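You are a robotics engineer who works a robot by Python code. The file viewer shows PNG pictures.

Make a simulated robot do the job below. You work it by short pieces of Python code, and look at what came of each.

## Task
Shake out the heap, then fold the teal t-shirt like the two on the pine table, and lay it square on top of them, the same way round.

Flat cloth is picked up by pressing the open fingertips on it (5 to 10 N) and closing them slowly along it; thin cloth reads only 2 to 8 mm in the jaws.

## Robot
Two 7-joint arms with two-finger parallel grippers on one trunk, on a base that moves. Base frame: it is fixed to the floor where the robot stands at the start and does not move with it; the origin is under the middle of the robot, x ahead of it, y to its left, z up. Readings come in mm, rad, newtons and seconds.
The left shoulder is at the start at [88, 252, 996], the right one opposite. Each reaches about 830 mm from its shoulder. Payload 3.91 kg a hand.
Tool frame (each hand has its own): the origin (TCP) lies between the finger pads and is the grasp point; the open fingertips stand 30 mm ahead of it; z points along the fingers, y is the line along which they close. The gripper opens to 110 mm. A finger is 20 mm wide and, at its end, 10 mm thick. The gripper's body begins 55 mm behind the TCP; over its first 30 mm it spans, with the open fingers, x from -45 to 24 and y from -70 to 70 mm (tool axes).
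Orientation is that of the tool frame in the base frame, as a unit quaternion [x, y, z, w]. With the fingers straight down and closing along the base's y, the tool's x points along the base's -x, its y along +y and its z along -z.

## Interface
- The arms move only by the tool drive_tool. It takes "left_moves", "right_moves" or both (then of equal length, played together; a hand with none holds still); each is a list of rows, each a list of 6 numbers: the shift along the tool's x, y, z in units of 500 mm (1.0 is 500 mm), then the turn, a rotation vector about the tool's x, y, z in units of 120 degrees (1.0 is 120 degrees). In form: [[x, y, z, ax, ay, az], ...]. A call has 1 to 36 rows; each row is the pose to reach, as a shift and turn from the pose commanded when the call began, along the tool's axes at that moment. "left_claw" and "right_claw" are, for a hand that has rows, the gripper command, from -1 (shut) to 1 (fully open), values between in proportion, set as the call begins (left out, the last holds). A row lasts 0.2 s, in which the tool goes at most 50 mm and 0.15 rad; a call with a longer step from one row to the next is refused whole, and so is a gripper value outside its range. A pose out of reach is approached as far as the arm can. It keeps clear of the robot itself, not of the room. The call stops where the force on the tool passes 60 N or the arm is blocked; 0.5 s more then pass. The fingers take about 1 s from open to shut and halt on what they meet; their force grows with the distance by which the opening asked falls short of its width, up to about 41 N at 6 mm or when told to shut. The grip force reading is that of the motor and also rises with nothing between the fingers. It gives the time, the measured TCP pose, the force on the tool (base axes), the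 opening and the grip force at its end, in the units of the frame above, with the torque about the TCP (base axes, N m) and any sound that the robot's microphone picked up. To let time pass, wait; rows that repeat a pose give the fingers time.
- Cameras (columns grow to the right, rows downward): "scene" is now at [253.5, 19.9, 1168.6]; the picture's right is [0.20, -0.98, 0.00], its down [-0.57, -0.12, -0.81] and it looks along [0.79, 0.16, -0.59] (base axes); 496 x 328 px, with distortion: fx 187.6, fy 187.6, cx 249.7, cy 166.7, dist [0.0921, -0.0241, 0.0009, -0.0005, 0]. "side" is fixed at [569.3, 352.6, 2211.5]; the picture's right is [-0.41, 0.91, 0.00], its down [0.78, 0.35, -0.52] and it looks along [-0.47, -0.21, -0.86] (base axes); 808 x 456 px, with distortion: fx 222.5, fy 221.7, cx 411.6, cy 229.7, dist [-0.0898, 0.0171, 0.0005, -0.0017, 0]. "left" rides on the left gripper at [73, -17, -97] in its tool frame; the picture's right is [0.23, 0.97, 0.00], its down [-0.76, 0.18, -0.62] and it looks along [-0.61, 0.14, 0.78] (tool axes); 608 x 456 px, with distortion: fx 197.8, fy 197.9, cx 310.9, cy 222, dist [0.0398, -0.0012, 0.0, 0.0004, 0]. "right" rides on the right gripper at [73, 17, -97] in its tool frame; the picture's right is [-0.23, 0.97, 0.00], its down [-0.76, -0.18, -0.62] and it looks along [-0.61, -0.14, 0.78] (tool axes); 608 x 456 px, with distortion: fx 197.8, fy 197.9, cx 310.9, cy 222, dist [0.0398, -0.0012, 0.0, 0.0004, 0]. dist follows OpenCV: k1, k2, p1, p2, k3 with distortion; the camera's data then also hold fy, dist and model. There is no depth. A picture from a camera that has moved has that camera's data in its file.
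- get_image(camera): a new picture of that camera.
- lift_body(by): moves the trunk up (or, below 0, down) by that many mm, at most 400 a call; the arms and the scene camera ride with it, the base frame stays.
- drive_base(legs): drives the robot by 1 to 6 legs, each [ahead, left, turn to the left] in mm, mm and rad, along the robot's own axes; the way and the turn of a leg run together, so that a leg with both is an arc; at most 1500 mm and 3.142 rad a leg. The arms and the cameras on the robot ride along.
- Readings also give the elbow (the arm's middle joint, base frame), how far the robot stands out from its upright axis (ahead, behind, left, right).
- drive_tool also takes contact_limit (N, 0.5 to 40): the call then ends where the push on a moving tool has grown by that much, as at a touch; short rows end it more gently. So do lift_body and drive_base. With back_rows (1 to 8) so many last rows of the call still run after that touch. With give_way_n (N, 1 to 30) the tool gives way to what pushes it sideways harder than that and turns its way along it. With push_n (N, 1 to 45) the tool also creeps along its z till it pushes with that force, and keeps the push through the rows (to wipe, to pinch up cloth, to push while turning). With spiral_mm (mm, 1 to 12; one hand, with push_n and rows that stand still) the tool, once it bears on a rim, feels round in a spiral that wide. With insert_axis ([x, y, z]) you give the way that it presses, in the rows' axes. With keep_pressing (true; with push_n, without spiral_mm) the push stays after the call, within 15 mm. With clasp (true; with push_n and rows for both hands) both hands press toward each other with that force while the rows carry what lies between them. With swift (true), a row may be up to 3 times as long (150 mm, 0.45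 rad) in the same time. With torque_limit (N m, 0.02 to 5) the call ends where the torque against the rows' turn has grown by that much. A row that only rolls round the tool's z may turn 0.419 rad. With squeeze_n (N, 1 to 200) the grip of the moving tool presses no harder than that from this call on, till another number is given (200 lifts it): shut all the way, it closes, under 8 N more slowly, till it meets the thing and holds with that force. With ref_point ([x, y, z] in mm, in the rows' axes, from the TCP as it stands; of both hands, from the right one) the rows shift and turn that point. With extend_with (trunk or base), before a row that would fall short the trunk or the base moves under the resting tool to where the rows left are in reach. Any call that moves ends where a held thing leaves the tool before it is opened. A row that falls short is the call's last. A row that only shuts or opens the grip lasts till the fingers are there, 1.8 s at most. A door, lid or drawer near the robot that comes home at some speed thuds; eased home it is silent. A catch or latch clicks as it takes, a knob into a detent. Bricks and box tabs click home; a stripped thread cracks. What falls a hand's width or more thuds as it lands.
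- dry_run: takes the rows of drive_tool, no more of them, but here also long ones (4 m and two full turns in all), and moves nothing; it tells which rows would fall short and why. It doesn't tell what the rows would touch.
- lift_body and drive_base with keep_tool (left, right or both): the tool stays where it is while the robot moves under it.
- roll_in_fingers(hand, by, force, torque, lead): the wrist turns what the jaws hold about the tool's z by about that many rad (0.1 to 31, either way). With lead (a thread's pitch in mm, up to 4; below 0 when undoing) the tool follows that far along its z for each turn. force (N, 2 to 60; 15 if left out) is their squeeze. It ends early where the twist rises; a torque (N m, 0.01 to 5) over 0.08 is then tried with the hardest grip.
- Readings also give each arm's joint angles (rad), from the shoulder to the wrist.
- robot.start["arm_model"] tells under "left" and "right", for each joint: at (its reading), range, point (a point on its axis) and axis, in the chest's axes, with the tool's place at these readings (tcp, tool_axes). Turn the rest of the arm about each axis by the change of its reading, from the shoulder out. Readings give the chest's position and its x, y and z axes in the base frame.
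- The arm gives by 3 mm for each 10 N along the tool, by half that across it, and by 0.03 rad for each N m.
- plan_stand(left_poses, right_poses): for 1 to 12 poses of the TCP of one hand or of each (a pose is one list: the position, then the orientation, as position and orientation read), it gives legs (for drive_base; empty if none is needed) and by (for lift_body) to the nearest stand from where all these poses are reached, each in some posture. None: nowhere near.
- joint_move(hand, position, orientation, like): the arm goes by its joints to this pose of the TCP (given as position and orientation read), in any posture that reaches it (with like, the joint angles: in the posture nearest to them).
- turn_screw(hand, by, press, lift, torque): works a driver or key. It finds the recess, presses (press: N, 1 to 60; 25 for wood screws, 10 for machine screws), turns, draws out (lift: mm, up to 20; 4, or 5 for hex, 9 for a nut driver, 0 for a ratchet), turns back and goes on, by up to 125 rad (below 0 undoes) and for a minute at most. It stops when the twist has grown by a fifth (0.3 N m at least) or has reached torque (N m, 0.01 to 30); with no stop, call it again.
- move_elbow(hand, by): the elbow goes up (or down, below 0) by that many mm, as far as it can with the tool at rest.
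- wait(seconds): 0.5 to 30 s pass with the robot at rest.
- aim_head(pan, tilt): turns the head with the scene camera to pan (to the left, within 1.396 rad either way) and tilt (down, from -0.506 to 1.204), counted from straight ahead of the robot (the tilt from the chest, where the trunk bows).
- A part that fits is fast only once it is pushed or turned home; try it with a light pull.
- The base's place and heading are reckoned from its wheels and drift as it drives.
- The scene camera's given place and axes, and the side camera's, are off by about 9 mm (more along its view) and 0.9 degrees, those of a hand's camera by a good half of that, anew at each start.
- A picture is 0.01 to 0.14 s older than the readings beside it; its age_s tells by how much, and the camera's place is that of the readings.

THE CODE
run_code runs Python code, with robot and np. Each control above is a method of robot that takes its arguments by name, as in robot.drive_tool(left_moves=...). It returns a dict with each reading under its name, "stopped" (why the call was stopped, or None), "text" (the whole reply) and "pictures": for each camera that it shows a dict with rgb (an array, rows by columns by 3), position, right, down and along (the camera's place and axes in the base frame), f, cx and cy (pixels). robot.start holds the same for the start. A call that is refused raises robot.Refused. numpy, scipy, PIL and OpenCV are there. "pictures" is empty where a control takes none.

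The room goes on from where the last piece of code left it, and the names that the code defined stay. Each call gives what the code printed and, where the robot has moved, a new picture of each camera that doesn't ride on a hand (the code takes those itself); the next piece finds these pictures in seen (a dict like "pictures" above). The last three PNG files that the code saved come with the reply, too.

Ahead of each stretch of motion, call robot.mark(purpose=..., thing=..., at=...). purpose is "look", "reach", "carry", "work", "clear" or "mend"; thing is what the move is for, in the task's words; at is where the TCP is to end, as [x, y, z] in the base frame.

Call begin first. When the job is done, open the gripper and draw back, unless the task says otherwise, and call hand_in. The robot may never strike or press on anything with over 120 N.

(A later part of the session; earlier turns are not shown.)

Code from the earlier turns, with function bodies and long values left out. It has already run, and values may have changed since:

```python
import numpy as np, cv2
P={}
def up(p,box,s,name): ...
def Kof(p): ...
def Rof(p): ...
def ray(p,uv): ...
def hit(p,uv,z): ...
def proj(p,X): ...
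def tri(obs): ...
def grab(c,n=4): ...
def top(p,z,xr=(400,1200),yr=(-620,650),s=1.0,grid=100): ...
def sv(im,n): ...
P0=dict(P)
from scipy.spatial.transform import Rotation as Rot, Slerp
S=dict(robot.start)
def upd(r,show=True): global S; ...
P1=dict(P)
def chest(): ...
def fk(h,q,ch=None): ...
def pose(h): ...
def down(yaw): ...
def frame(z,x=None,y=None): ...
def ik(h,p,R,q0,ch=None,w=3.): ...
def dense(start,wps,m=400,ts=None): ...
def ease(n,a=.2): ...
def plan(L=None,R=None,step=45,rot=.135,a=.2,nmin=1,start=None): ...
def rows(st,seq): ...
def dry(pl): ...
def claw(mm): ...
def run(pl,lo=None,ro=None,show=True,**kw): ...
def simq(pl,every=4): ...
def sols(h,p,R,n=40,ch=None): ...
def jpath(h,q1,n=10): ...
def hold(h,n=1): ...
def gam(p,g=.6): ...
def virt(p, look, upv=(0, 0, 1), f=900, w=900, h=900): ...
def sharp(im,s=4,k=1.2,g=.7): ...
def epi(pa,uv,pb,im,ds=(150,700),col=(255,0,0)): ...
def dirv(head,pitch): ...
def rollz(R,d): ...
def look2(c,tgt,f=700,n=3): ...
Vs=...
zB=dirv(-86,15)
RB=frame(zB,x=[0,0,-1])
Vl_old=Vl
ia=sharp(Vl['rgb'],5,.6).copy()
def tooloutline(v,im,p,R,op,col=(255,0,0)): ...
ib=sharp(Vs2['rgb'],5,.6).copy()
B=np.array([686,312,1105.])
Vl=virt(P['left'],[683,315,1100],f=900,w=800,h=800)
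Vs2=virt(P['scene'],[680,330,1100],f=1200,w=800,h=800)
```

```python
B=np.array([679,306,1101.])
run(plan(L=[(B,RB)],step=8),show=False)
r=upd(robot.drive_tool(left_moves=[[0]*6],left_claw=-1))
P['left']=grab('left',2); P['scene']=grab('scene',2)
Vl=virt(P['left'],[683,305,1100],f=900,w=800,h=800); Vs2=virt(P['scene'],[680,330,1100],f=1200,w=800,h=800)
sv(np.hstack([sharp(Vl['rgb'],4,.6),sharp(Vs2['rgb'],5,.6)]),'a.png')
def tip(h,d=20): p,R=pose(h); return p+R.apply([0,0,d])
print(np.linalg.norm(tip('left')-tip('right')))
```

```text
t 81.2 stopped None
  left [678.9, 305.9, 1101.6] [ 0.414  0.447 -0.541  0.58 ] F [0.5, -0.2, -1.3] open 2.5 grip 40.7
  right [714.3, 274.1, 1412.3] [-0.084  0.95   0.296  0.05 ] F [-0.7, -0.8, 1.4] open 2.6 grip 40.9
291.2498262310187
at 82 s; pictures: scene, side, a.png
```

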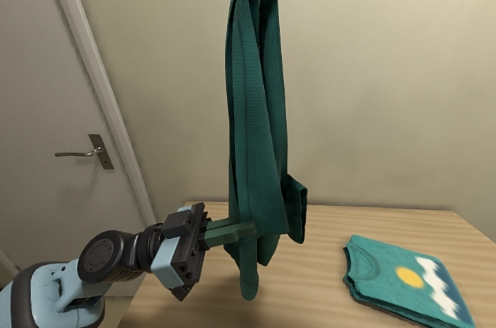

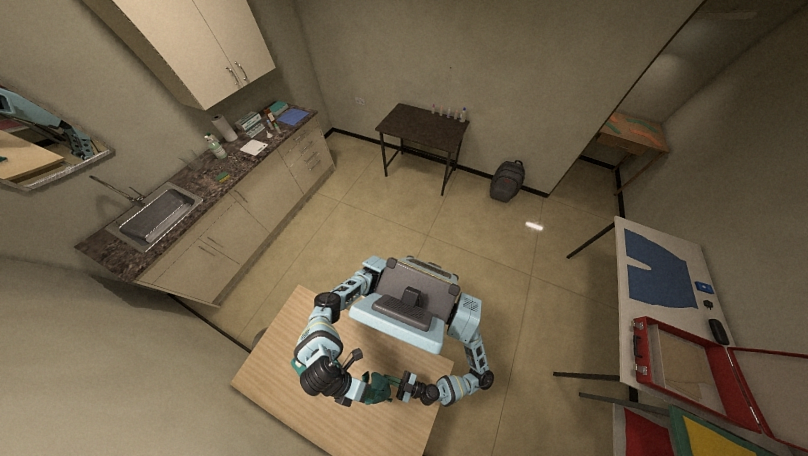

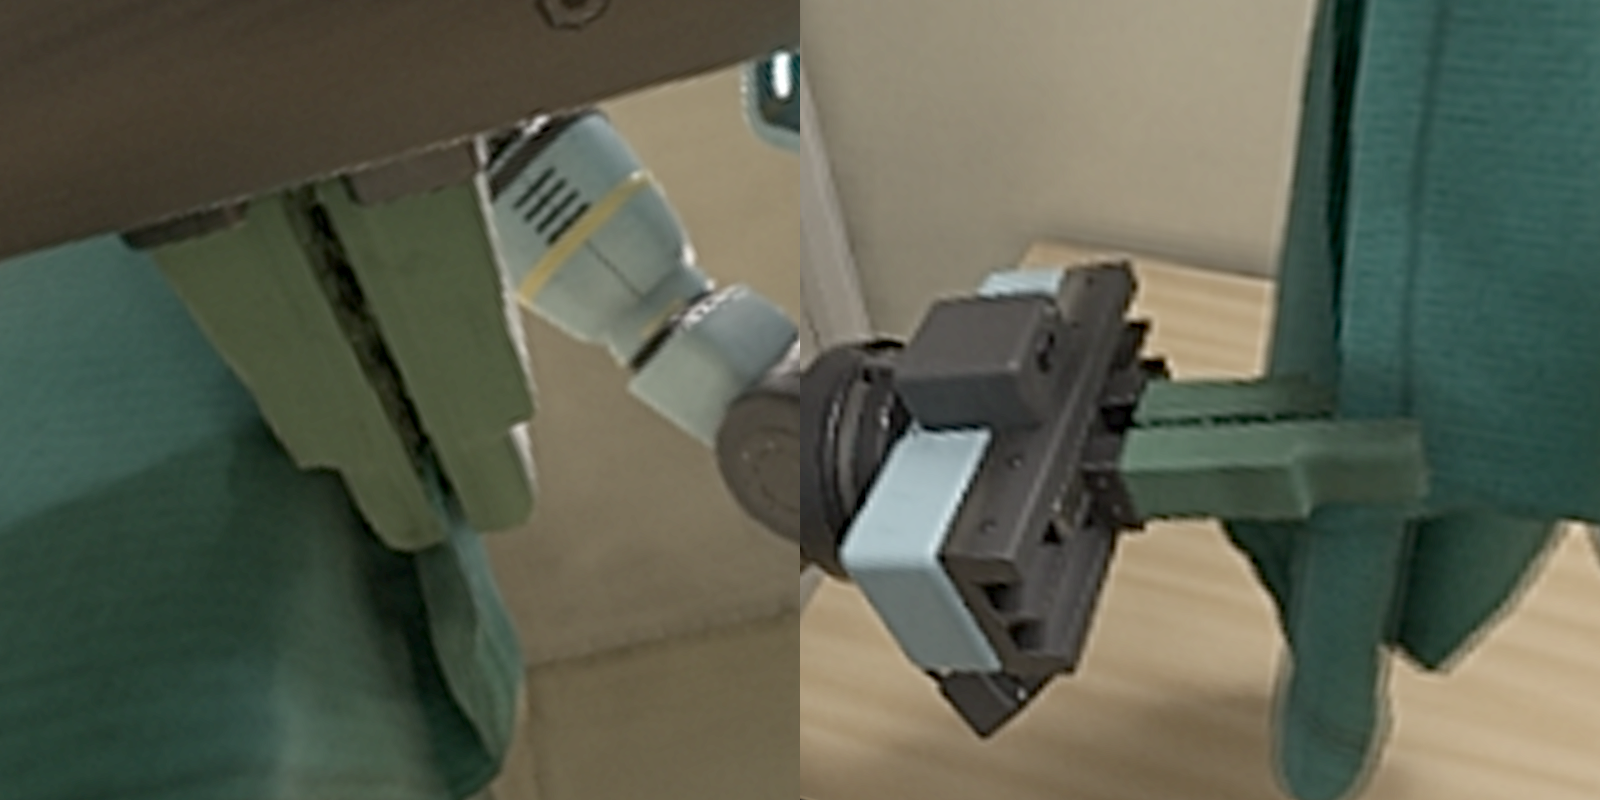

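```python
eL=np.array([-10,0,20.]); eR=np.array([8,0,30.])
def ept(h): p,R=pose(h); return p+R.apply(eL if h=='left' else eR)
a0,b0=ept('left'),ept('right'); print(a0,b0,np.linalg.norm(a0-b0))
RL1=frame(dirv(-90,-55),x=[0,1,-.3]); RR1=frame(dirv(90,-30),x=[0,0,1])
sl=Slerp([0,1],Rot.concatenate([pose('left')[1],RL1])); sr=Slerp([0,1],Rot.concatenate([pose('right')[1],RR1]))
m0=(a0+b0)/2; m1=np.array([760,310,1320.]); d0=(a0-b0)/np.linalg.norm(a0-b0); d1=np.array([0,1,0.])
Lw=[];Rw=[]
for t in np.linspace(0,1,7)[1:]:
    d=np.sin((1-t)*np.pi/2)*d0+np.sin(t*np.pi/2)*d1; d/=np.linalg.norm(d); ln=270-8*t-25*np.sin(np.pi*t); m=m0+(m1-m0)*t
    Lw.append((m+d*ln/2-sl(t).apply(eL),sl(t))); Rw.append((m-d*ln/2-sr(t).apply(eR),sr(t)))
pl=plan(L=Lw,R=Rw,rot=.12); r=dry(pl); simq(pl,6)
if 'every row' in r['text']:
    robot.mark(purpose='work',thing='shake out the heap (teal t-shirt)',at=Lw[-1][0].tolist())
    run(pl); print(S['left_joint angles'],S['right_joint angles'])
    P['scene']=grab('scene',2); up(gam(P['scene'],.8),(0,0,496,328),3,'a.png')
```

```text
[ 680.15802021  289.20133582 1116.41796206] [ 707.81155179  290.18927728 1386.55053017] 271.54612534817494
dry: 19 every row is in reach
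left 0 [ 680.  308. 1103.] [ 1.16  0.7  -0.68  2.15  2.26 -0.5  -1.  ] err 0.0 elbow [499. 716. 925.]
left 6 [ 704.  379. 1162.] [ 1.58  0.93 -0.73  2.03  2.26 -0.85 -0.66] err 0.0 elbow [ 518.  771. 1041.]
left 12 [ 737.  438. 1255.] [ 2.13  0.8  -0.86  1.6   2.2  -1.52 -0.5 ] err 0.0 elbow [ 563.  739. 1156.]
left 18 [ 760.  461. 1331.] [ 2.48  0.55 -1.    1.1   2.08 -1.97 -0.6 ] err 0.0 elbow [ 581.  669. 1255.]
right 0 [ 715.  272. 1412.] [ 2.84  0.13 -1.37  0.8  -0.79  1.73 -2.24] err 0.0 elbow [ 549.   -0. 1359.]
right 6 [ 736.  213. 1400.] [ 2.77  0.29 -1.41  0.86 -0.64  1.72 -1.77] err 0.0 elbow [ 561.  -53. 1337.]
right 12 [ 753.  165. 1364.] [ 2.69  0.53 -1.5   1.12 -0.49  1.5  -1.17] err 0.0 elbow [ 557. -131. 1300.]
right 18 [ 760.  149. 1328.] [ 2.67  0.69 -1.59  1.34 -0.43  1.26 -0.77] err 0.0 elbow [ 541. -177. 1278.]
t 89.1 stopped None
  left [761.1, 460.5, 1330.0] [ 0.676  0.672 -0.215  0.212] F [0.6, 0.4, -0.5] open 2.5 grip 41.4
  right [760.5, 149.6, 1328.2] [ 0.61   0.614  0.355 -0.352] F [-0.8, -1.6, 3.1] open 2.6 grip 40.9
[2.503, 0.565, -1.075, 1.093, 2.135, -1.936, -0.632] [2.667, 0.693, -1.592, 1.344, -0.435, 1.26, -0.78]
at 89 s; pictures: scene, side, a.png
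```

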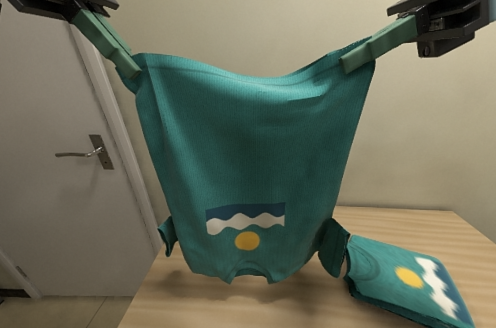

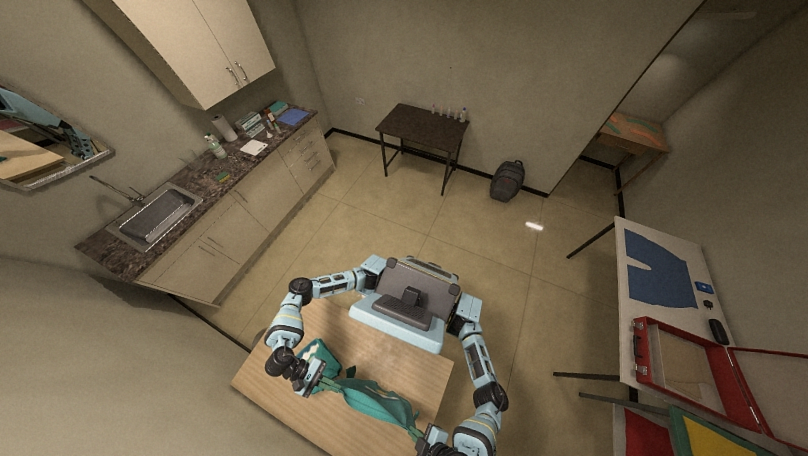

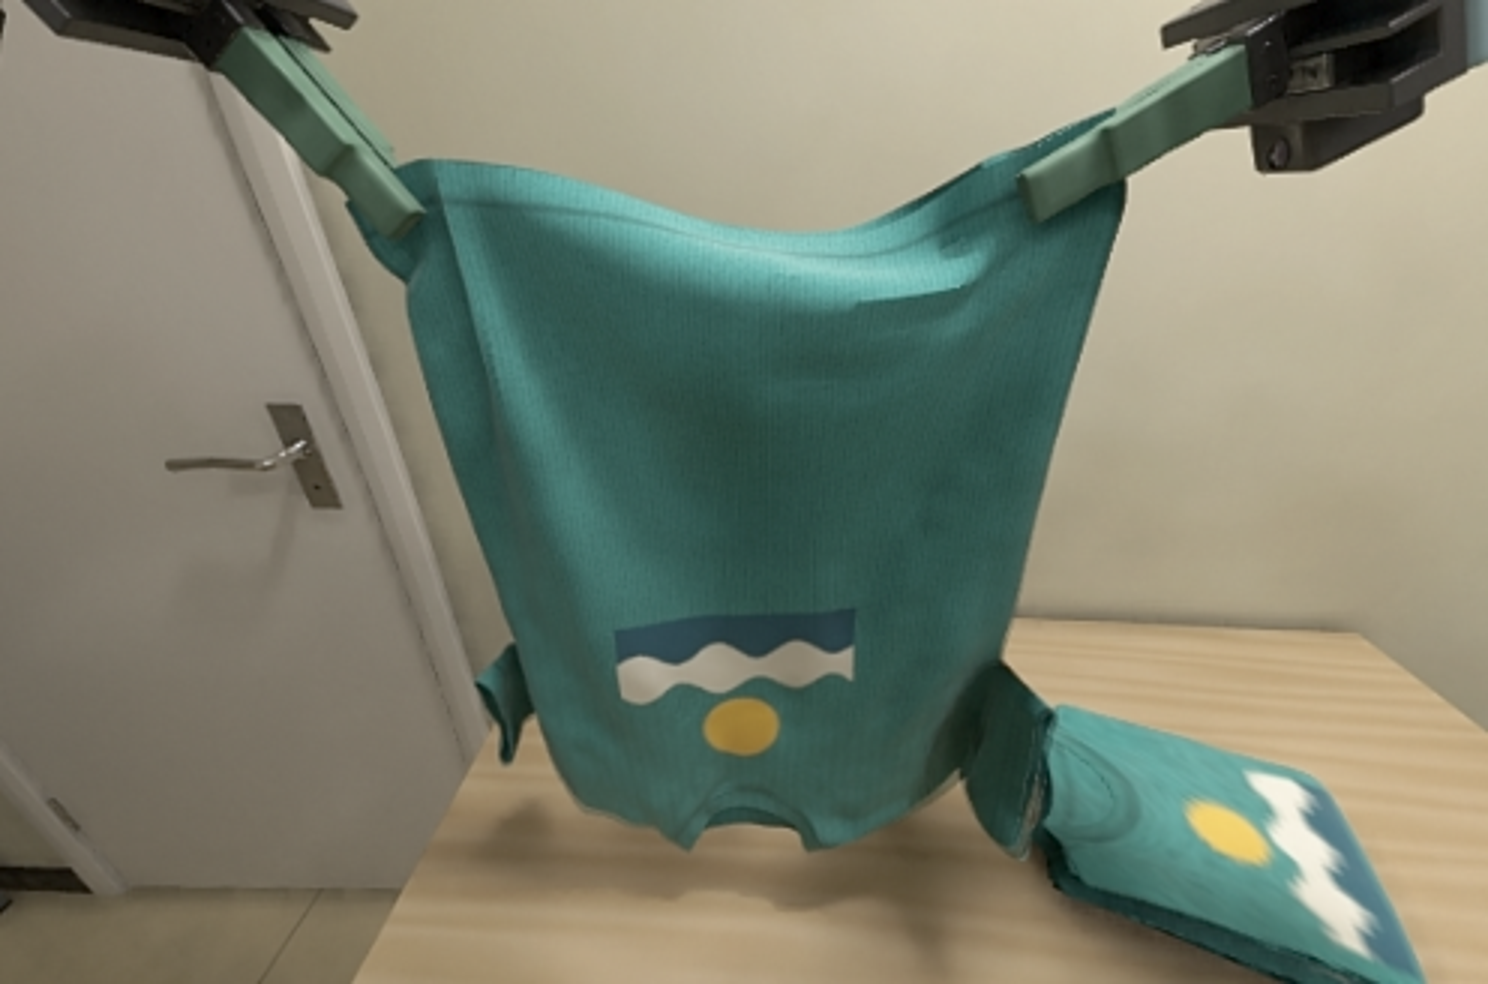

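```python
def planex(p,x,yr=(0,620),zr=(760,1400),s=1.4):
    zs=np.arange(zr[1],zr[0],-1/s); ys=np.arange(yr[1],yr[0],-1/s); Y,Z=np.meshgrid(ys,zs)
    uv=proj(p,np.c_[np.full(Y.size,x),Y.ravel(),Z.ravel()]).astype(np.float32)
    im=np.ascontiguousarray(cv2.remap(p['rgb'],uv[:,0].reshape(Y.shape),uv[:,1].reshape(Y.shape),cv2.INTER_CUBIC))
    for z in range(800,1400,50): cv2.line(im,(0,int((zr[1]-z)*s)),(20,int((zr[1]-z)*s)),(255,0,0),1); cv2.putText(im,str(z),(22,int((zr[1]-z)*s)+4),0,.4,(255,0,0),1)
    for y in range(50,620,50): cv2.line(im,(int((yr[1]-y)*s),0),(int((yr[1]-y)*s),20),(255,0,0),1); cv2.putText(im,str(y),(int((yr[1]-y)*s)-10,32),0,.4,(255,0,0),1)
    return im
P['scene']=grab('scene',3); Phang=P['scene']
sv(sharp(planex(P['scene'],760),3,.5),'a.png')
# the stack, from the clear earlier views
sv(np.hstack([sharp(top(p,812,(660,1000),(-320,60),s=1.6,grid=50),4,.5,1) for p in(P1['scene'],P0['side'],P1['right'])]),'b.png')
P['side']=grab('side'); up(P['side'],(280,330,460,456),6,'c.png')
```

```text
at 92 s; pictures: a.png, b.png, c.png
```

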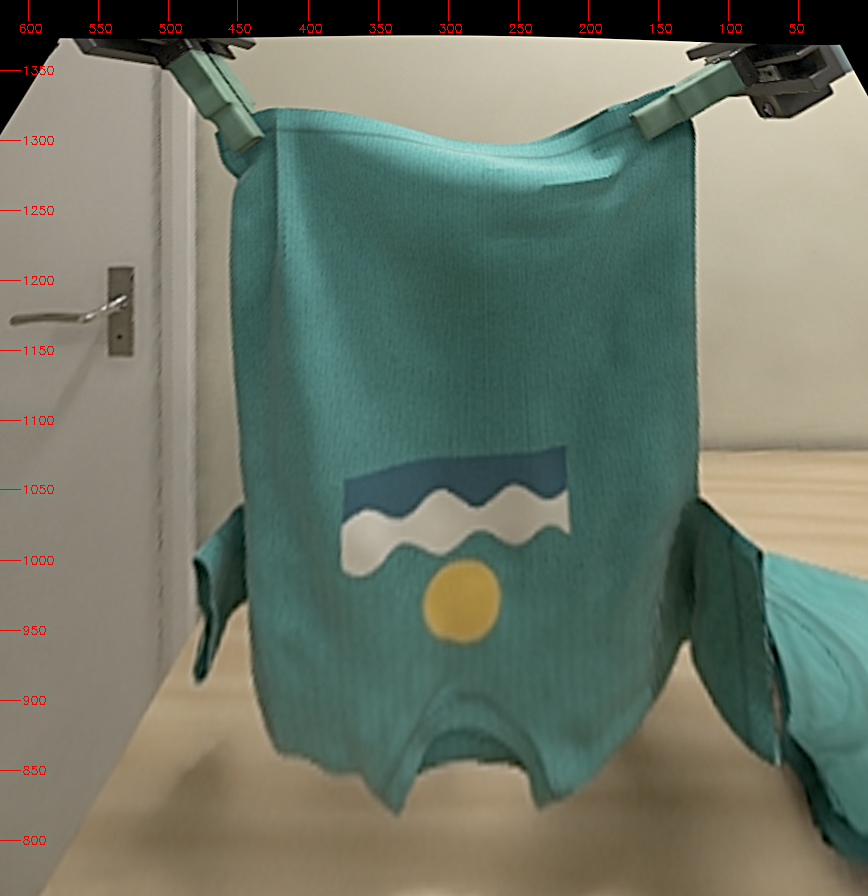

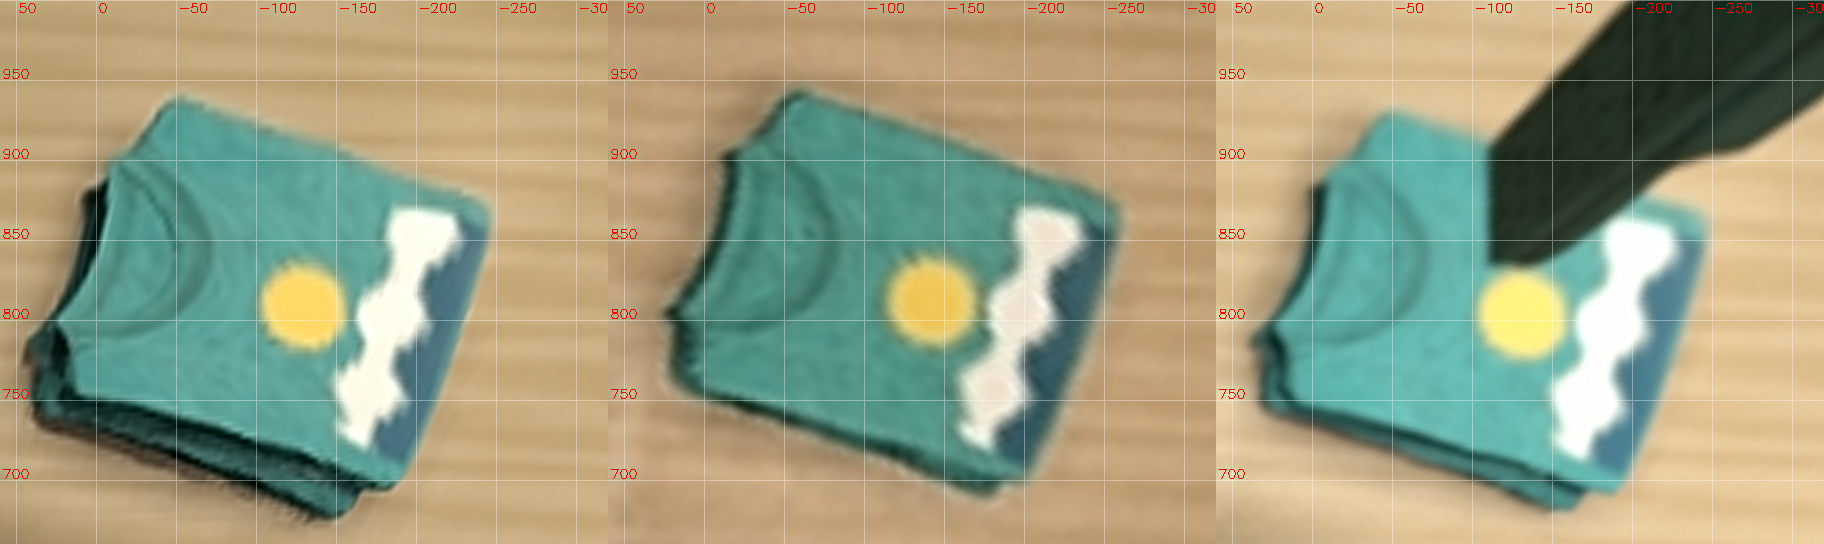

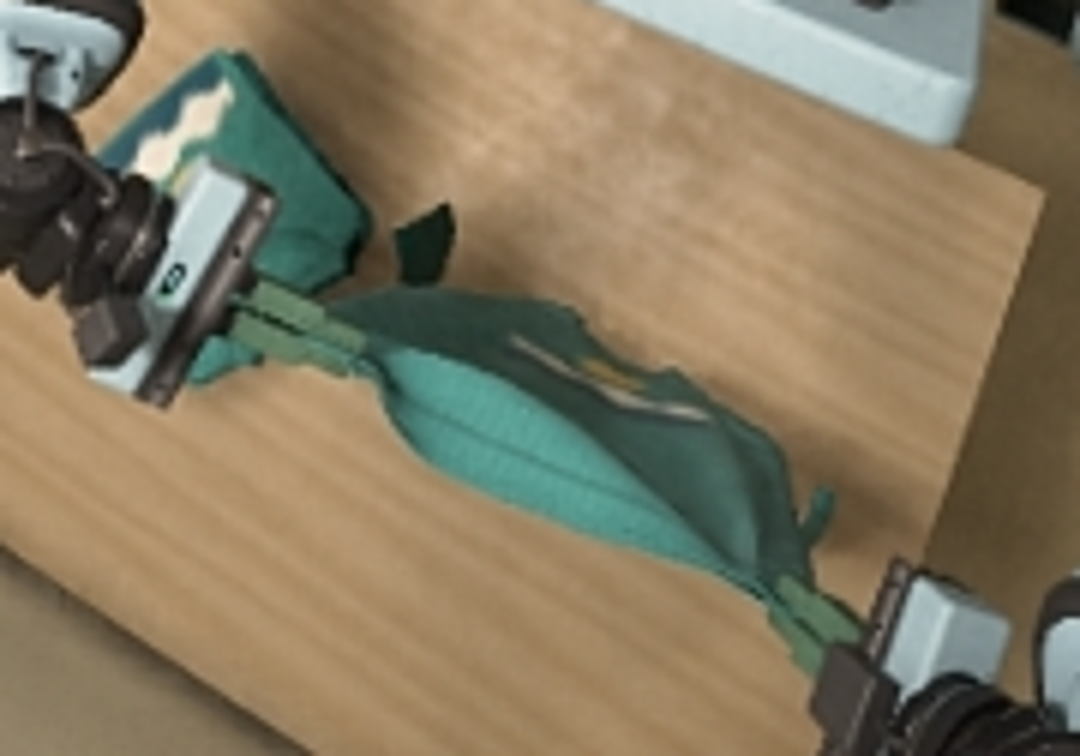

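```python
RL1=frame(dirv(-90,-52),x=[0,1,-.3])
def hold2(c,ln,RL,RRr):
    c=np.array(c,float); return (c+[0,ln/2,0]-RL.apply(eL),RL),(c-[0,ln/2,0]-RRr.apply(eR),RRr)
l,r_=hold2([740,320,1320],282,RL1,RR1)
robot.mark(purpose='work',thing='shake out the teal t-shirt',at=l[0].tolist())
run(plan(L=[l],R=[r_],step=12))
P['scene']=grab('scene',1); up(gam(P['scene'],.8),(0,0,496,328),2,'a.png')
seqs=[hold2([740+dx,320,1320+dz],282,RL1,RR1) for dx,dz in((70,-45),(70,-45),(-50,0),(-50,0),(70,-45),(70,-45),(-50,0),(-50,0),(0,0),(0,0))]
plS={'left':[s[0] for s in seqs],'right':[s[1] for s in seqs]}; dry(plS)
```

```text
t 92.9 stopped None
  left [739.4, 480.7, 1330.1] [ 0.668  0.669 -0.229  0.232] F [0.0, -0.4, -0.7] open 2.5 grip 41.2
  right [739.7, 149.1, 1328.1] [ 0.614  0.611  0.355 -0.352] F [-0.7, -0.7, 3.5] open 2.6 grip 40.9
dry: 10 every row is in reach
at 94 s; pictures: scene, side, a.png
```

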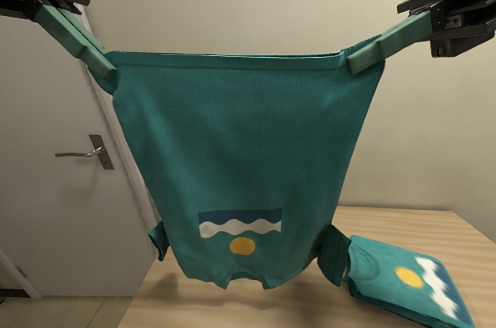

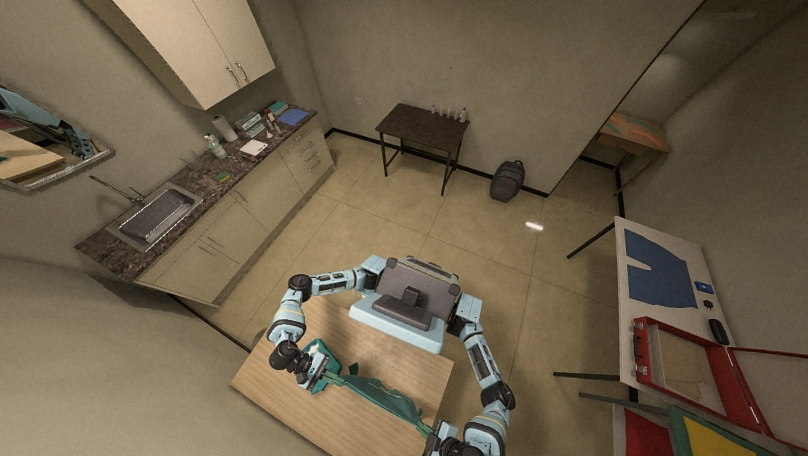

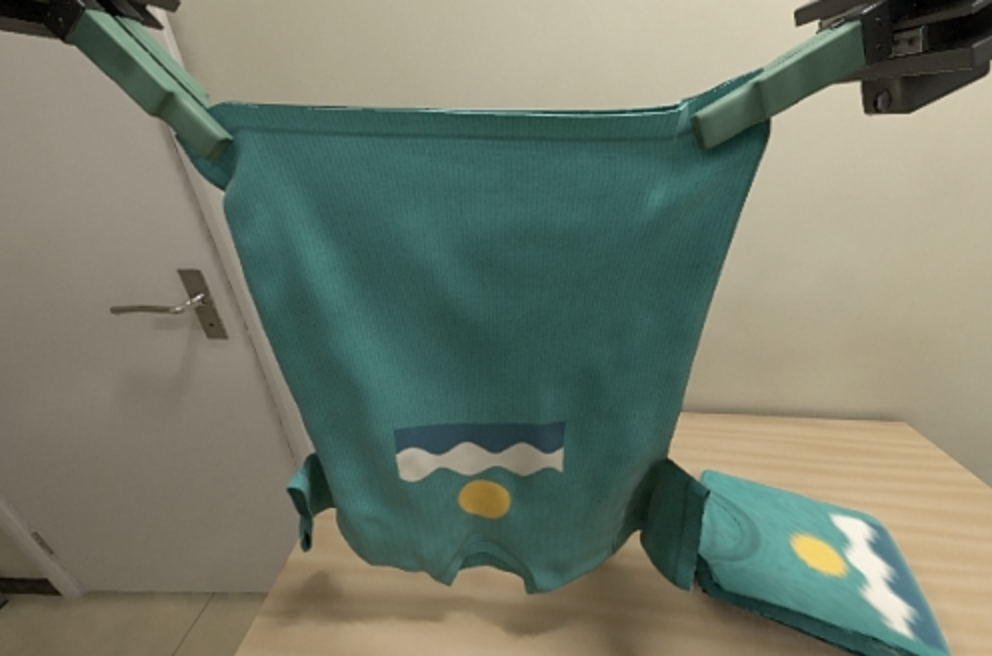

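```python
seqs=[hold2([740+dx,320,1320+dz],277,RL1,RR1) for dx,dz in((70,-35),(70,-35),(-50,0),(-50,0),(70,-35),(70,-35),(-50,0),(-50,0),(0,0),(0,0))]
plS={'left':[s[0] for s in seqs],'right':[s[1] for s in seqs]}
run(plS,swift=True)
upd(robot.wait(seconds=1.5),False)
P['scene']=grab('scene',1); up(gam(P['scene'],.8),(0,0,496,328),3,'a.png')
P['side']=grab('side',1); up(P['side'],(280,330,460,456),6,'c.png')
```

```text
t 99.8 stopped None
  left [740.6, 479.0, 1328.9] [ 0.669  0.668 -0.231  0.23 ] F [0.3, -0.2, -0.9] open 2.5 grip 41.0
  right [739.6, 150.6, 1328.6] [ 0.612  0.613  0.352 -0.356] F [-0.1, -0.8, 3.2] open 2.6 grip 41.0
at 102 s; pictures: scene, side, a.png, c.png
```

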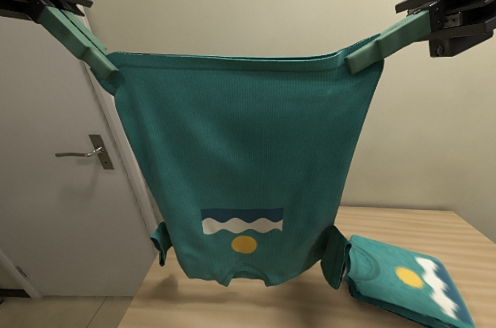

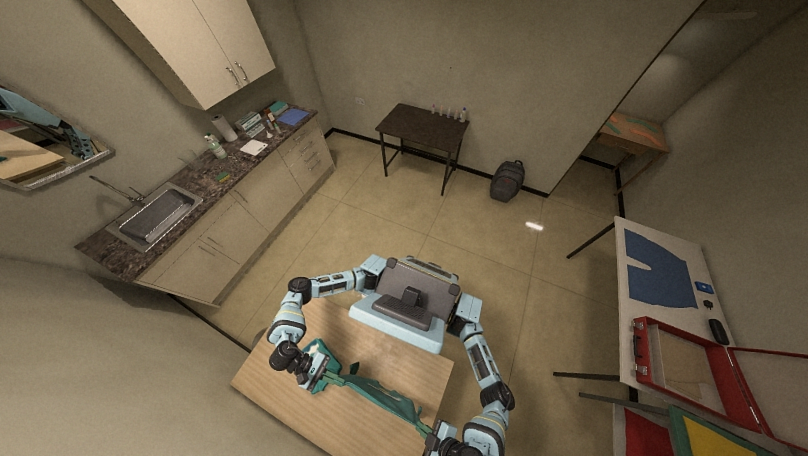

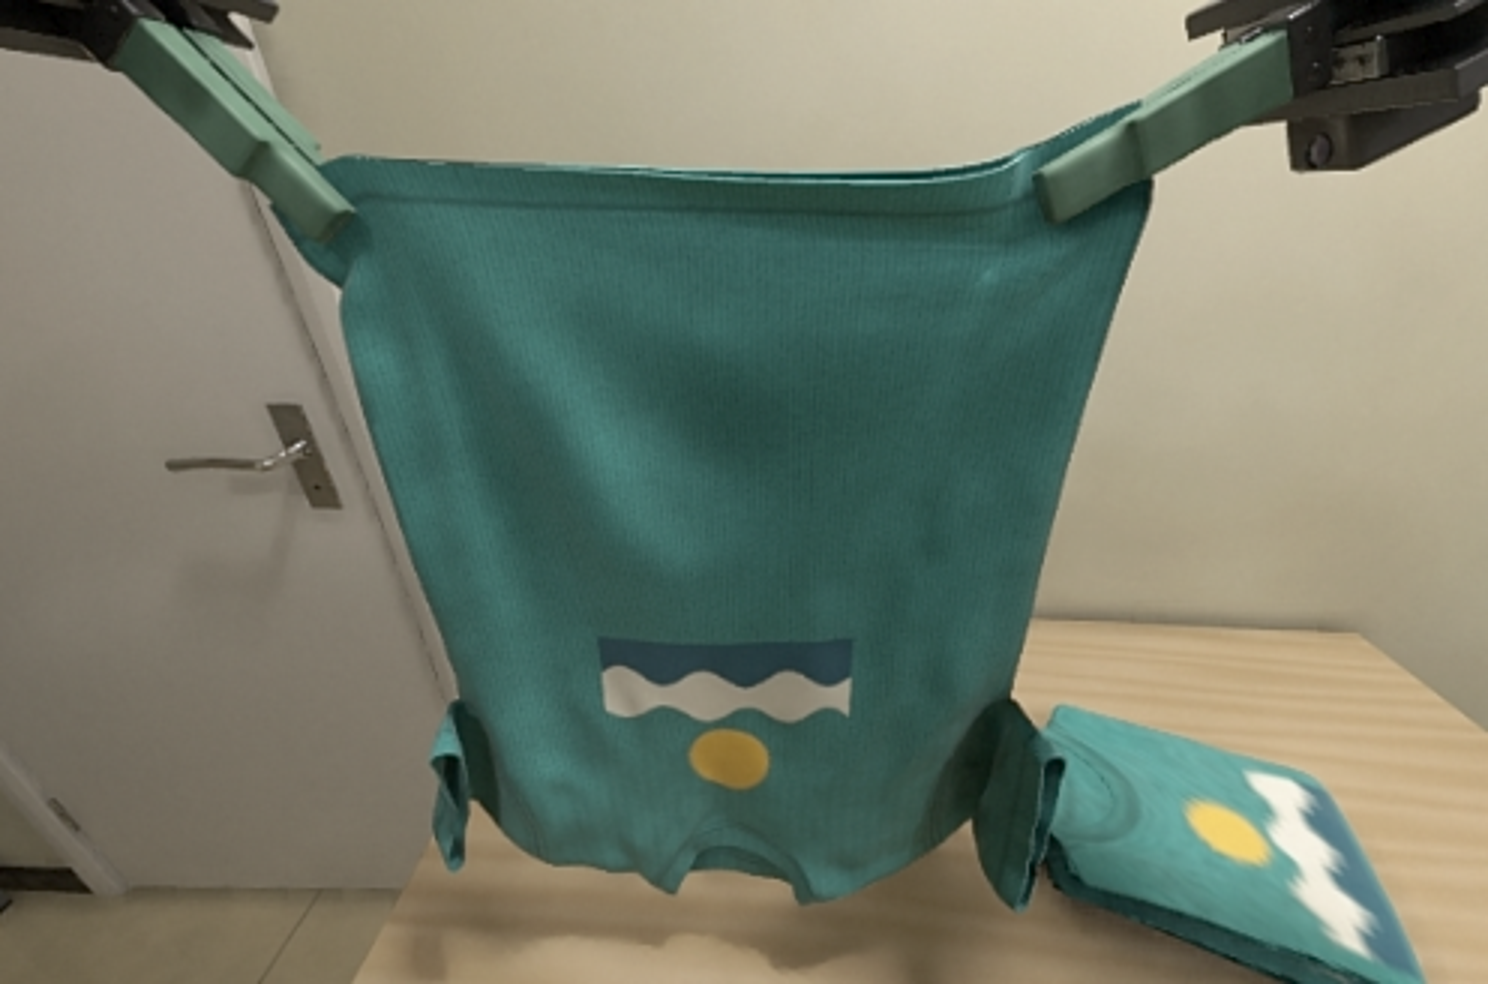

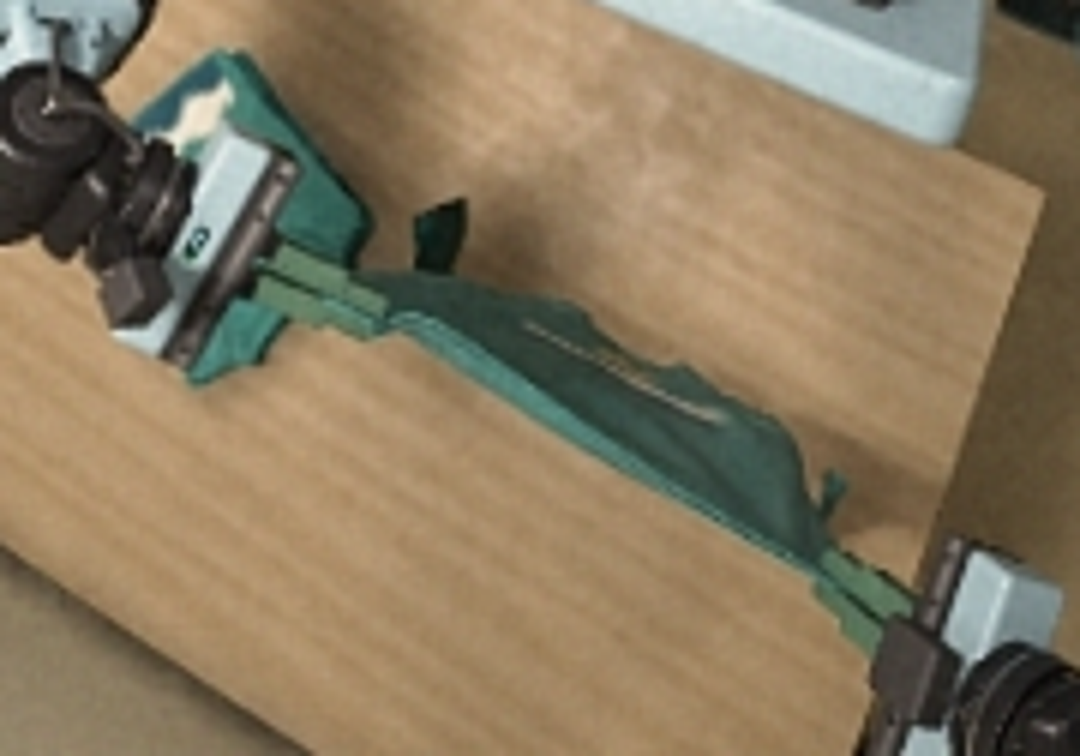

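```python
def mix(Ra,Rb,t): return Slerp([0,1],Rot.concatenate([Ra,Rb]))(np.clip(t,0,1))
def bodyclear(p,R):
    pts=[[x,y,z] for x in(-45,24) for y in(-70,70) for z in(-55,-85)]+[[x,y,-97] for x in (60,95) for y in(-40,40)]
    return round(float((p+R.apply(pts))[:,2].min()),0), round(float((p+R.apply([[x,y,30] for x in(-10,10) for y in(-11,11)]))[:,2].min()),0)
RLf=frame(dirv(-45,-35),y=[.6,0,.7]); RRf=frame(dirv(55,-25),y=[.7,-.3,.6])
RLe=frame(dirv(-50,-52),y=[.85,.25,.45]); RRe=frame(dirv(62,-48),y=[.85,-.2,.35])
print(RLf.as_matrix().round(2),RRf.as_matrix().round(2),RLe.as_matrix().round(2),RRe.as_matrix().round(2),sep='\n')
for sh in (55,80):
    W=[hold2([1030-sh,325,1275],280,RLf,RRf),hold2([780-sh,325,1050],280,mix(RLf,RLe,.5),mix(RRf,RRe,.5)),hold2([530-sh,325,790],280,RLe,RRe)]
    pl=plan(L=[w[0] for w in W],R=[w[1] for w in W]); dry(pl); simq(pl,5)
print(bodyclear(*W[-1][0]),bodyclear(*W[-1][1]))
```

```text
[[ 0.44  0.69  0.58]
 [ 0.81 -0.03 -0.58]
 [-0.38  0.73 -0.57]]
[[-0.33  0.79  0.52]
 [ 0.63 -0.22  0.74]
 [ 0.7   0.57 -0.42]]
[[ 0.02  0.92  0.4 ]
 [ 0.86  0.19 -0.47]
 [-0.51  0.35 -0.79]]
[[-0.06  0.95  0.31]
 [ 0.79 -0.14  0.59]
 [ 0.6   0.29 -0.74]]
dry: 35 left hand would fall short: row 24, 25, 26, 27, 28, 29, 30, 31, 32, 33, 34, 35 (row 24: joint 4 at its end (1 is at the shoulder); short by 13.0 mm and 0.0 rad; the last pose is in reach with the trunk moved by 100.0 mm; with extend_with the robot looks for a place from which the rows are in reach)
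right hand would fall short: row 24, 25, 26, 27, 28, 29, 30, 31, 32, 33, 34, 35 (row 24: joint 4 at its end (1 is at the shoulder); short by 7.0 mm and 0.0 rad; the last pose is in reach with the trunk moved by 100.0 mm; with extend_with the robot looks for a place from which the rows are in reach)
left 0 [ 744.  479. 1329.] [ 2.47  0.65 -1.02  1.2   2.17 -1.91 -0.59] err 0.0 elbow [ 567.  698. 1247.]
left 5 [ 860.  482. 1323.] [ 2.5   0.45 -1.11  0.75  1.91 -1.81 -1.09] err 0.0 elbow [ 591.  638. 1268.]
left 10 [ 967.  485. 1286.] [ 2.37  0.46 -1.12  0.76  1.75 -1.33 -1.49] err 0.0 elbow [ 607.  641. 1229.]
left 15 [ 879.  484. 1194.] [ 2.19  0.84 -1.16  1.53  1.69 -1.19 -1.04] err 0.0 elbow [ 556.  746. 1164.]
left 20 [ 719.  484. 1061.] [ 1.98  1.26 -1.23  2.28  1.52 -1.   -0.6 ] err 0.0 elbow [ 445.  825. 1122.]
left 25 [597. 483. 939.] [ 1.68  1.47 -1.37  2.5   1.3  -0.77 -0.52] err 44.0 elbow [ 376.  845. 1104.]
left 30 [494. 483. 830.] [ 1.02  1.53 -1.48  2.5   0.35 -0.39 -0.05] err 66.7 elbow [ 340.  848. 1087.]
left 34 [467. 483. 801.] [ 0.76  1.5  -1.42  2.5  -0.09 -0.43  0.27] err 56.9 elbow [ 334.  847. 1071.]
right 0 [ 743.  151. 1329.] [ 2.63  0.73 -1.49  1.42 -0.5   1.25 -0.7 ] err 0.0 elbow [ 540. -186. 1268.]
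right 5 [ 857.  154. 1322.] [ 2.57  0.52 -1.53  1.01 -0.63  1.27 -0.96] err 0.0 elbow [ 580. -125. 1271.]
right 10 [ 962.  158. 1285.] [ 2.48  0.42 -1.58  0.89 -0.82  0.94 -1.22] err 0.0 elbow [ 603.  -96. 1251.]
right 15 [ 874.  158. 1195.] [ 2.55  0.71 -1.78  1.56 -1.    0.67 -0.87] err 0.0 elbow [ 557. -182. 1244.]
right 20 [ 715.  159. 1064.] [ 2.68  0.95 -2.08  2.28 -1.68  0.46 -0.11] err 0.0 elbow [ 499. -242. 1235.]
right 25 [594. 160. 945.] [ 2.38  0.97 -2.15  2.5  -2.3   0.53  0.32] err 39.4 elbow [ 518. -248. 1171.]
right 30 [492. 161. 836.] [ 1.32  1.03 -1.72  2.5  -2.85  0.73  0.21] err 65.5 elbow [ 456. -258.  986.]
right 34 [466. 161. 807.] [ 0.57  0.98 -1.12  2.5  -2.85  0.83 -0.17] err 57.1 elbow [ 345. -248.  915.]
dry: 35 left hand would fall short: row 23, 24, 25, 26, 27, 28, 29, 30, 31, 32, 33, 34, 35 (row 23: joint 4 at its end (1 is at the shoulder); short by 13.0 mm and 0.0 rad; the last pose is in reach with the trunk moved by 100.0 mm; with extend_with the robot looks for a place from which the rows are in reach)
right hand would fall short: row 23, 24, 25, 26, 27, 28, 29, 30, 31, 32, 33, 34, 35 (row 23: joint 4 at its end (1 is at the shoulder); short by 11.0 mm and 0.0 rad; the last pose is in reach with the trunk moved by 100.0 mm; with extend_with the robot looks for a place from which the rows are in reach)
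left 0 [ 744.  479. 1329.] [ 2.47  0.65 -1.02  1.2   2.17 -1.91 -0.59] err 0.0 elbow [ 567.  699. 1247.]
left 5 [ 848.  482. 1323.] [ 2.49  0.5  -1.09  0.84  1.92 -1.8  -1.03] err 0.0 elbow [ 587.  652. 1262.]
left 10 [ 942.  485. 1286.] [ 2.34  0.55 -1.1   0.97  1.73 -1.33 -1.37] err 0.0 elbow [ 597.  669. 1217.]
left 15 [ 854.  484. 1194.] [ 2.16  0.89 -1.12  1.64  1.68 -1.2  -0.98] err 0.0 elbow [ 544.  758. 1159.]
left 20 [ 694.  484. 1061.] [ 1.96  1.31 -1.19  2.37  1.52 -1.01 -0.55] err 0.0 elbow [ 429.  831. 1121.]
left 25 [572. 483. 939.] [ 1.59  1.52 -1.31  2.5   1.39 -0.74 -0.62] err 63.8 elbow [ 361.  848. 1108.]
left 30 [469. 483. 830.] [ 0.87  1.57 -1.47  2.5  -0.   -0.31  0.2 ] err 77.4 elbow [ 330.  850. 1095.]
left 34 [442. 483. 801.] [ 0.58  1.52 -1.38  2.5  -0.43 -0.42  0.5 ] err 64.1 elbow [ 326.  848. 1076.]
right 0 [ 743.  151. 1329.] [ 2.63  0.73 -1.49  1.42 -0.5   1.25 -0.7 ] err 0.0 elbow [ 540. -187. 1268.]
right 5 [ 845.  154. 1322.] [ 2.58  0.55 -1.53  1.09 -0.63  1.25 -0.93] err 0.0 elbow [ 574. -136. 1271.]
right 10 [ 937.  158. 1285.] [ 2.51  0.51 -1.6   1.07 -0.86  0.88 -1.13] err 0.0 elbow [ 590. -123. 1254.]
right 15 [ 849.  158. 1195.] [ 2.59  0.76 -1.79  1.67 -1.06  0.65 -0.78] err 0.0 elbow [ 544. -196. 1247.]
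right 20 [ 690.  159. 1064.] [ 2.67  0.99 -2.04  2.37 -1.76  0.51 -0.01] err 0.0 elbow [ 491. -251. 1227.]
right 25 [569. 160. 945.] [ 2.4   0.96 -2.2   2.5  -2.29  0.49  0.32] err 60.7 elbow [ 520. -245. 1175.]
right 30 [467. 161. 836.] [ 0.87  1.04 -1.36  2.5  -2.85  0.75 -0.02] err 79.1 elbow [ 392. -259.  943.]
right 34 [441. 161. 807.] [ 0.18  0.87 -0.83  2.5  -2.85  0.82 -0.43] err 66.8 elbow [ 263. -227.  896.]
(807.0, 768.0) (801.0, 776.0)
at 107 s; pictures: scene, side
```

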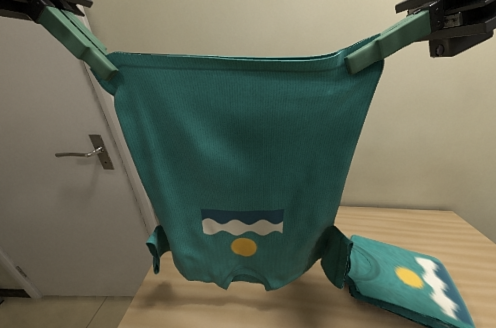

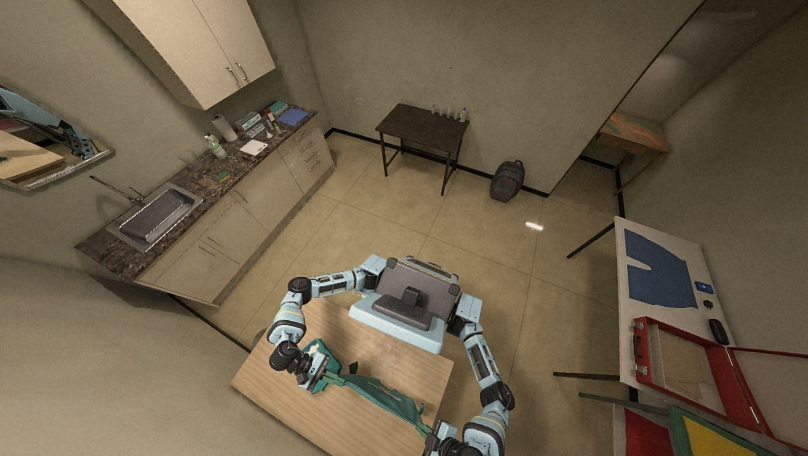

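```python
RLf=frame(dirv(-40,-28),y=[.55,0.1,.8]); RRf=frame(dirv(50,-18),y=[.6,-.3,.7])
RLm=frame(dirv(-70,-48),y=[.85,.1,.45]); RRm=frame(dirv(75,-35),y=[.85,-.1,.45])
for hd,pt in((88,-50),(90,-56),(80,-60)):
    RLe=frame(dirv(-hd,pt-4),y=[.9,.2,.3]); RRe=frame(dirv(hd,pt),y=[.9,-.2,.3])
    W=[hold2([1025,322,1275],274,RLf,RRf),hold2([780,322,1045],278,RLm,RRm),hold2([528,322,790],280,RLe,RRe)]
    pl=plan(L=[w[0] for w in W],R=[w[1] for w in W]); dry(pl)
    print(bodyclear(*W[-1][0]),bodyclear(*W[-1][1]))
simq(pl,5)
```

```text
dry: 35 left hand would fall short: row 8, 9, 10 (row 8: the arm is stretched; short by 25.0 mm and 0.07 rad; another posture of the arm reaches the last pose; with extend_with the robot looks for a place from which the rows are in reach)
(822.0, 770.0) (818.0, 778.0)
dry: 35 left hand would fall short: row 8, 9, 10 (row 8: the arm is stretched; short by 25.0 mm and 0.07 rad; another posture of the arm reaches the last pose; with extend_with the robot looks for a place from which the rows are in reach)
(837.0, 771.0) (831.0, 780.0)
dry: 35 left hand would fall short: row 8, 9, 10, 32, 33, 34, 35 (row 8: the arm is stretched; short by 25.0 mm and 0.07 rad; the last pose is in reach with the trunk moved by 50.0 mm; with extend_with the robot looks for a place from which the rows are in reach)
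right hand would fall short: row 31, 32, 33, 34, 35 (row 31: joint 4 at its end (1 is at the shoulder); short by 10.0 mm and 0.017 rad; the last pose is in reach with the trunk moved by 50.0 mm; with extend_with the robot looks for a place from which the rows are in reach)
(839.0, 772.0) (833.0, 780.0)
left 0 [ 745.  479. 1329.] [ 2.47  0.65 -1.03  1.2   2.17 -1.91 -0.59] err 0.0 elbow [ 567.  698. 1247.]
left 5 [ 875.  479. 1323.] [ 2.52  0.41 -1.12  0.65  1.89 -1.79 -1.12] err 0.0 elbow [ 594.  624. 1273.]
left 10 [1011.  479. 1290.] [ 2.46  0.19 -1.14  0.19  1.8  -1.29 -1.73] err 0.7 elbow [ 616.  554. 1263.]
left 15 [ 950.  480. 1206.] [ 2.23  0.62 -1.19  1.09  1.8  -1.21 -1.28] err 0.0 elbow [ 596.  689. 1181.]
left 20 [ 789.  481. 1065.] [ 2.    1.03 -1.24  1.82  1.9  -1.16 -0.95] err 0.0 elbow [ 511.  788. 1120.]
left 25 [663. 481. 941.] [ 1.82  1.27 -1.39  2.28  1.67 -1.   -0.67] err 0.0 elbow [ 440.  826. 1097.]
left 30 [554. 480. 832.] [ 1.58  1.35 -1.59  2.5   1.21 -0.89 -0.37] err 2.4 elbow [ 405.  835. 1074.]
left 34 [526. 480. 804.] [ 1.48  1.34 -1.63  2.5   1.08 -0.87 -0.31] err 8.5 elbow [ 402.  834. 1063.]
right 0 [ 744.  151. 1329.] [ 2.63  0.73 -1.49  1.42 -0.5   1.25 -0.7 ] err 0.0 elbow [ 540. -186. 1268.]
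right 5 [ 871.  154. 1323.] [ 2.56  0.48 -1.52  0.94 -0.63  1.27 -1.01] err 0.0 elbow [ 586. -115. 1270.]
right 10 [1005.  158. 1289.] [ 2.43  0.26 -1.53  0.56 -0.76  0.97 -1.47] err 0.0 elbow [ 621.  -45. 1242.]
right 15 [ 946.  157. 1206.] [ 2.39  0.56 -1.63  1.16 -0.82  0.78 -1.3 ] err 0.0 elbow [ 597. -138. 1217.]
right 20 [ 787.  154. 1067.] [ 2.36  0.89 -1.8   1.86 -0.91  0.64 -1.1 ] err 0.0 elbow [ 539. -227. 1184.]
right 25 [662. 156. 946.] [ 2.47  0.93 -2.18  2.3  -1.54  0.45 -0.39] err 0.1 elbow [ 522. -239. 1193.]
right 30 [554. 159. 840.] [ 2.09  0.88 -2.15  2.5  -2.29  0.7   0.3 ] err 4.4 elbow [ 546. -228. 1112.]
right 34 [525. 160. 812.] [ 1.99  0.83 -2.18  2.5  -2.42  0.76  0.42] err 9.9 elbow [ 557. -215. 1087.]
at 107 s; pictures: scene, side
```

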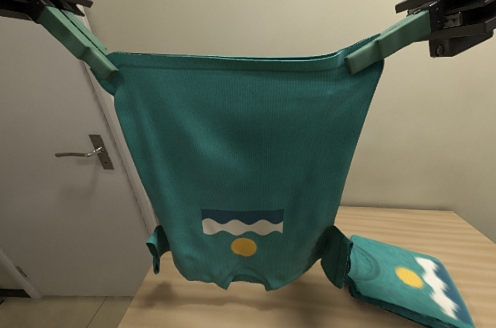

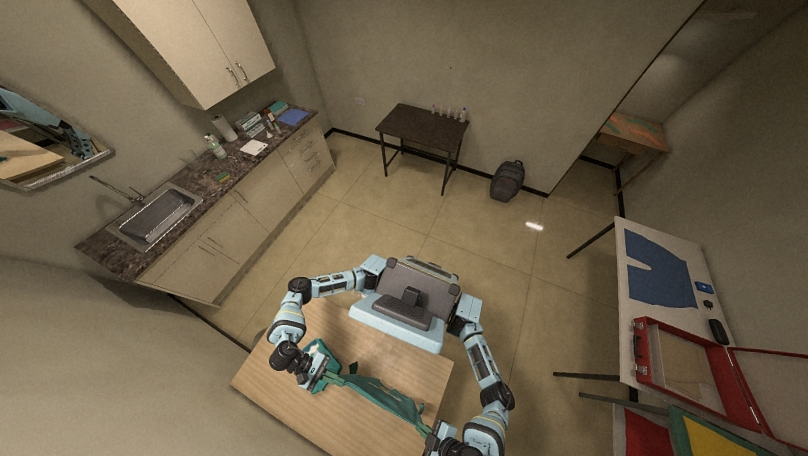

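```python
RLf=frame(dirv(-32,-24),y=[.5,0.1,.85]); RRf=frame(dirv(48,-17),y=[.6,-.3,.7])
W=[hold2([900,322,1305],276,mix(RL1,RLf,.7),mix(RR1,RRf,.7)),hold2([1015,322,1275],274,RLf,RRf),hold2([990,322,1235],274,RLf,RRf),hold2([905,322,1150],276,mix(RLf,RLm,.4),mix(RRf,RRm,.4))]
pl=plan(L=[w[0] for w in W],R=[w[1] for w in W],step=30,a=.25); r=dry(pl)
if 'every row' in r['text']:
    robot.mark(purpose='work',thing='lay the teal t-shirt flat, print down',at=W[-1][0][0].tolist())
    run(pl)
    P['scene']=grab('scene',2); up(gam(P['scene'],.8),(100,60,400,320),5,'a.png')
    P['side']=grab('side',1); up(P['side'],(280,330,460,456),6,'c.png')
```

```text
dry: 30 every row is in reach
t 114.1 stopped None
  left [896.9, 479.3, 1157.9] [0.684 0.573 0.055 0.448] F [0.6, -0.8, -0.6] open 2.5 grip 41.1
  right [893.6, 156.4, 1156.5] [ 0.551  0.641  0.53  -0.075] F [-0.7, -0.5, 2.6] open 2.6 grip 40.7
at 115 s; pictures: scene, side, a.png, c.png
```

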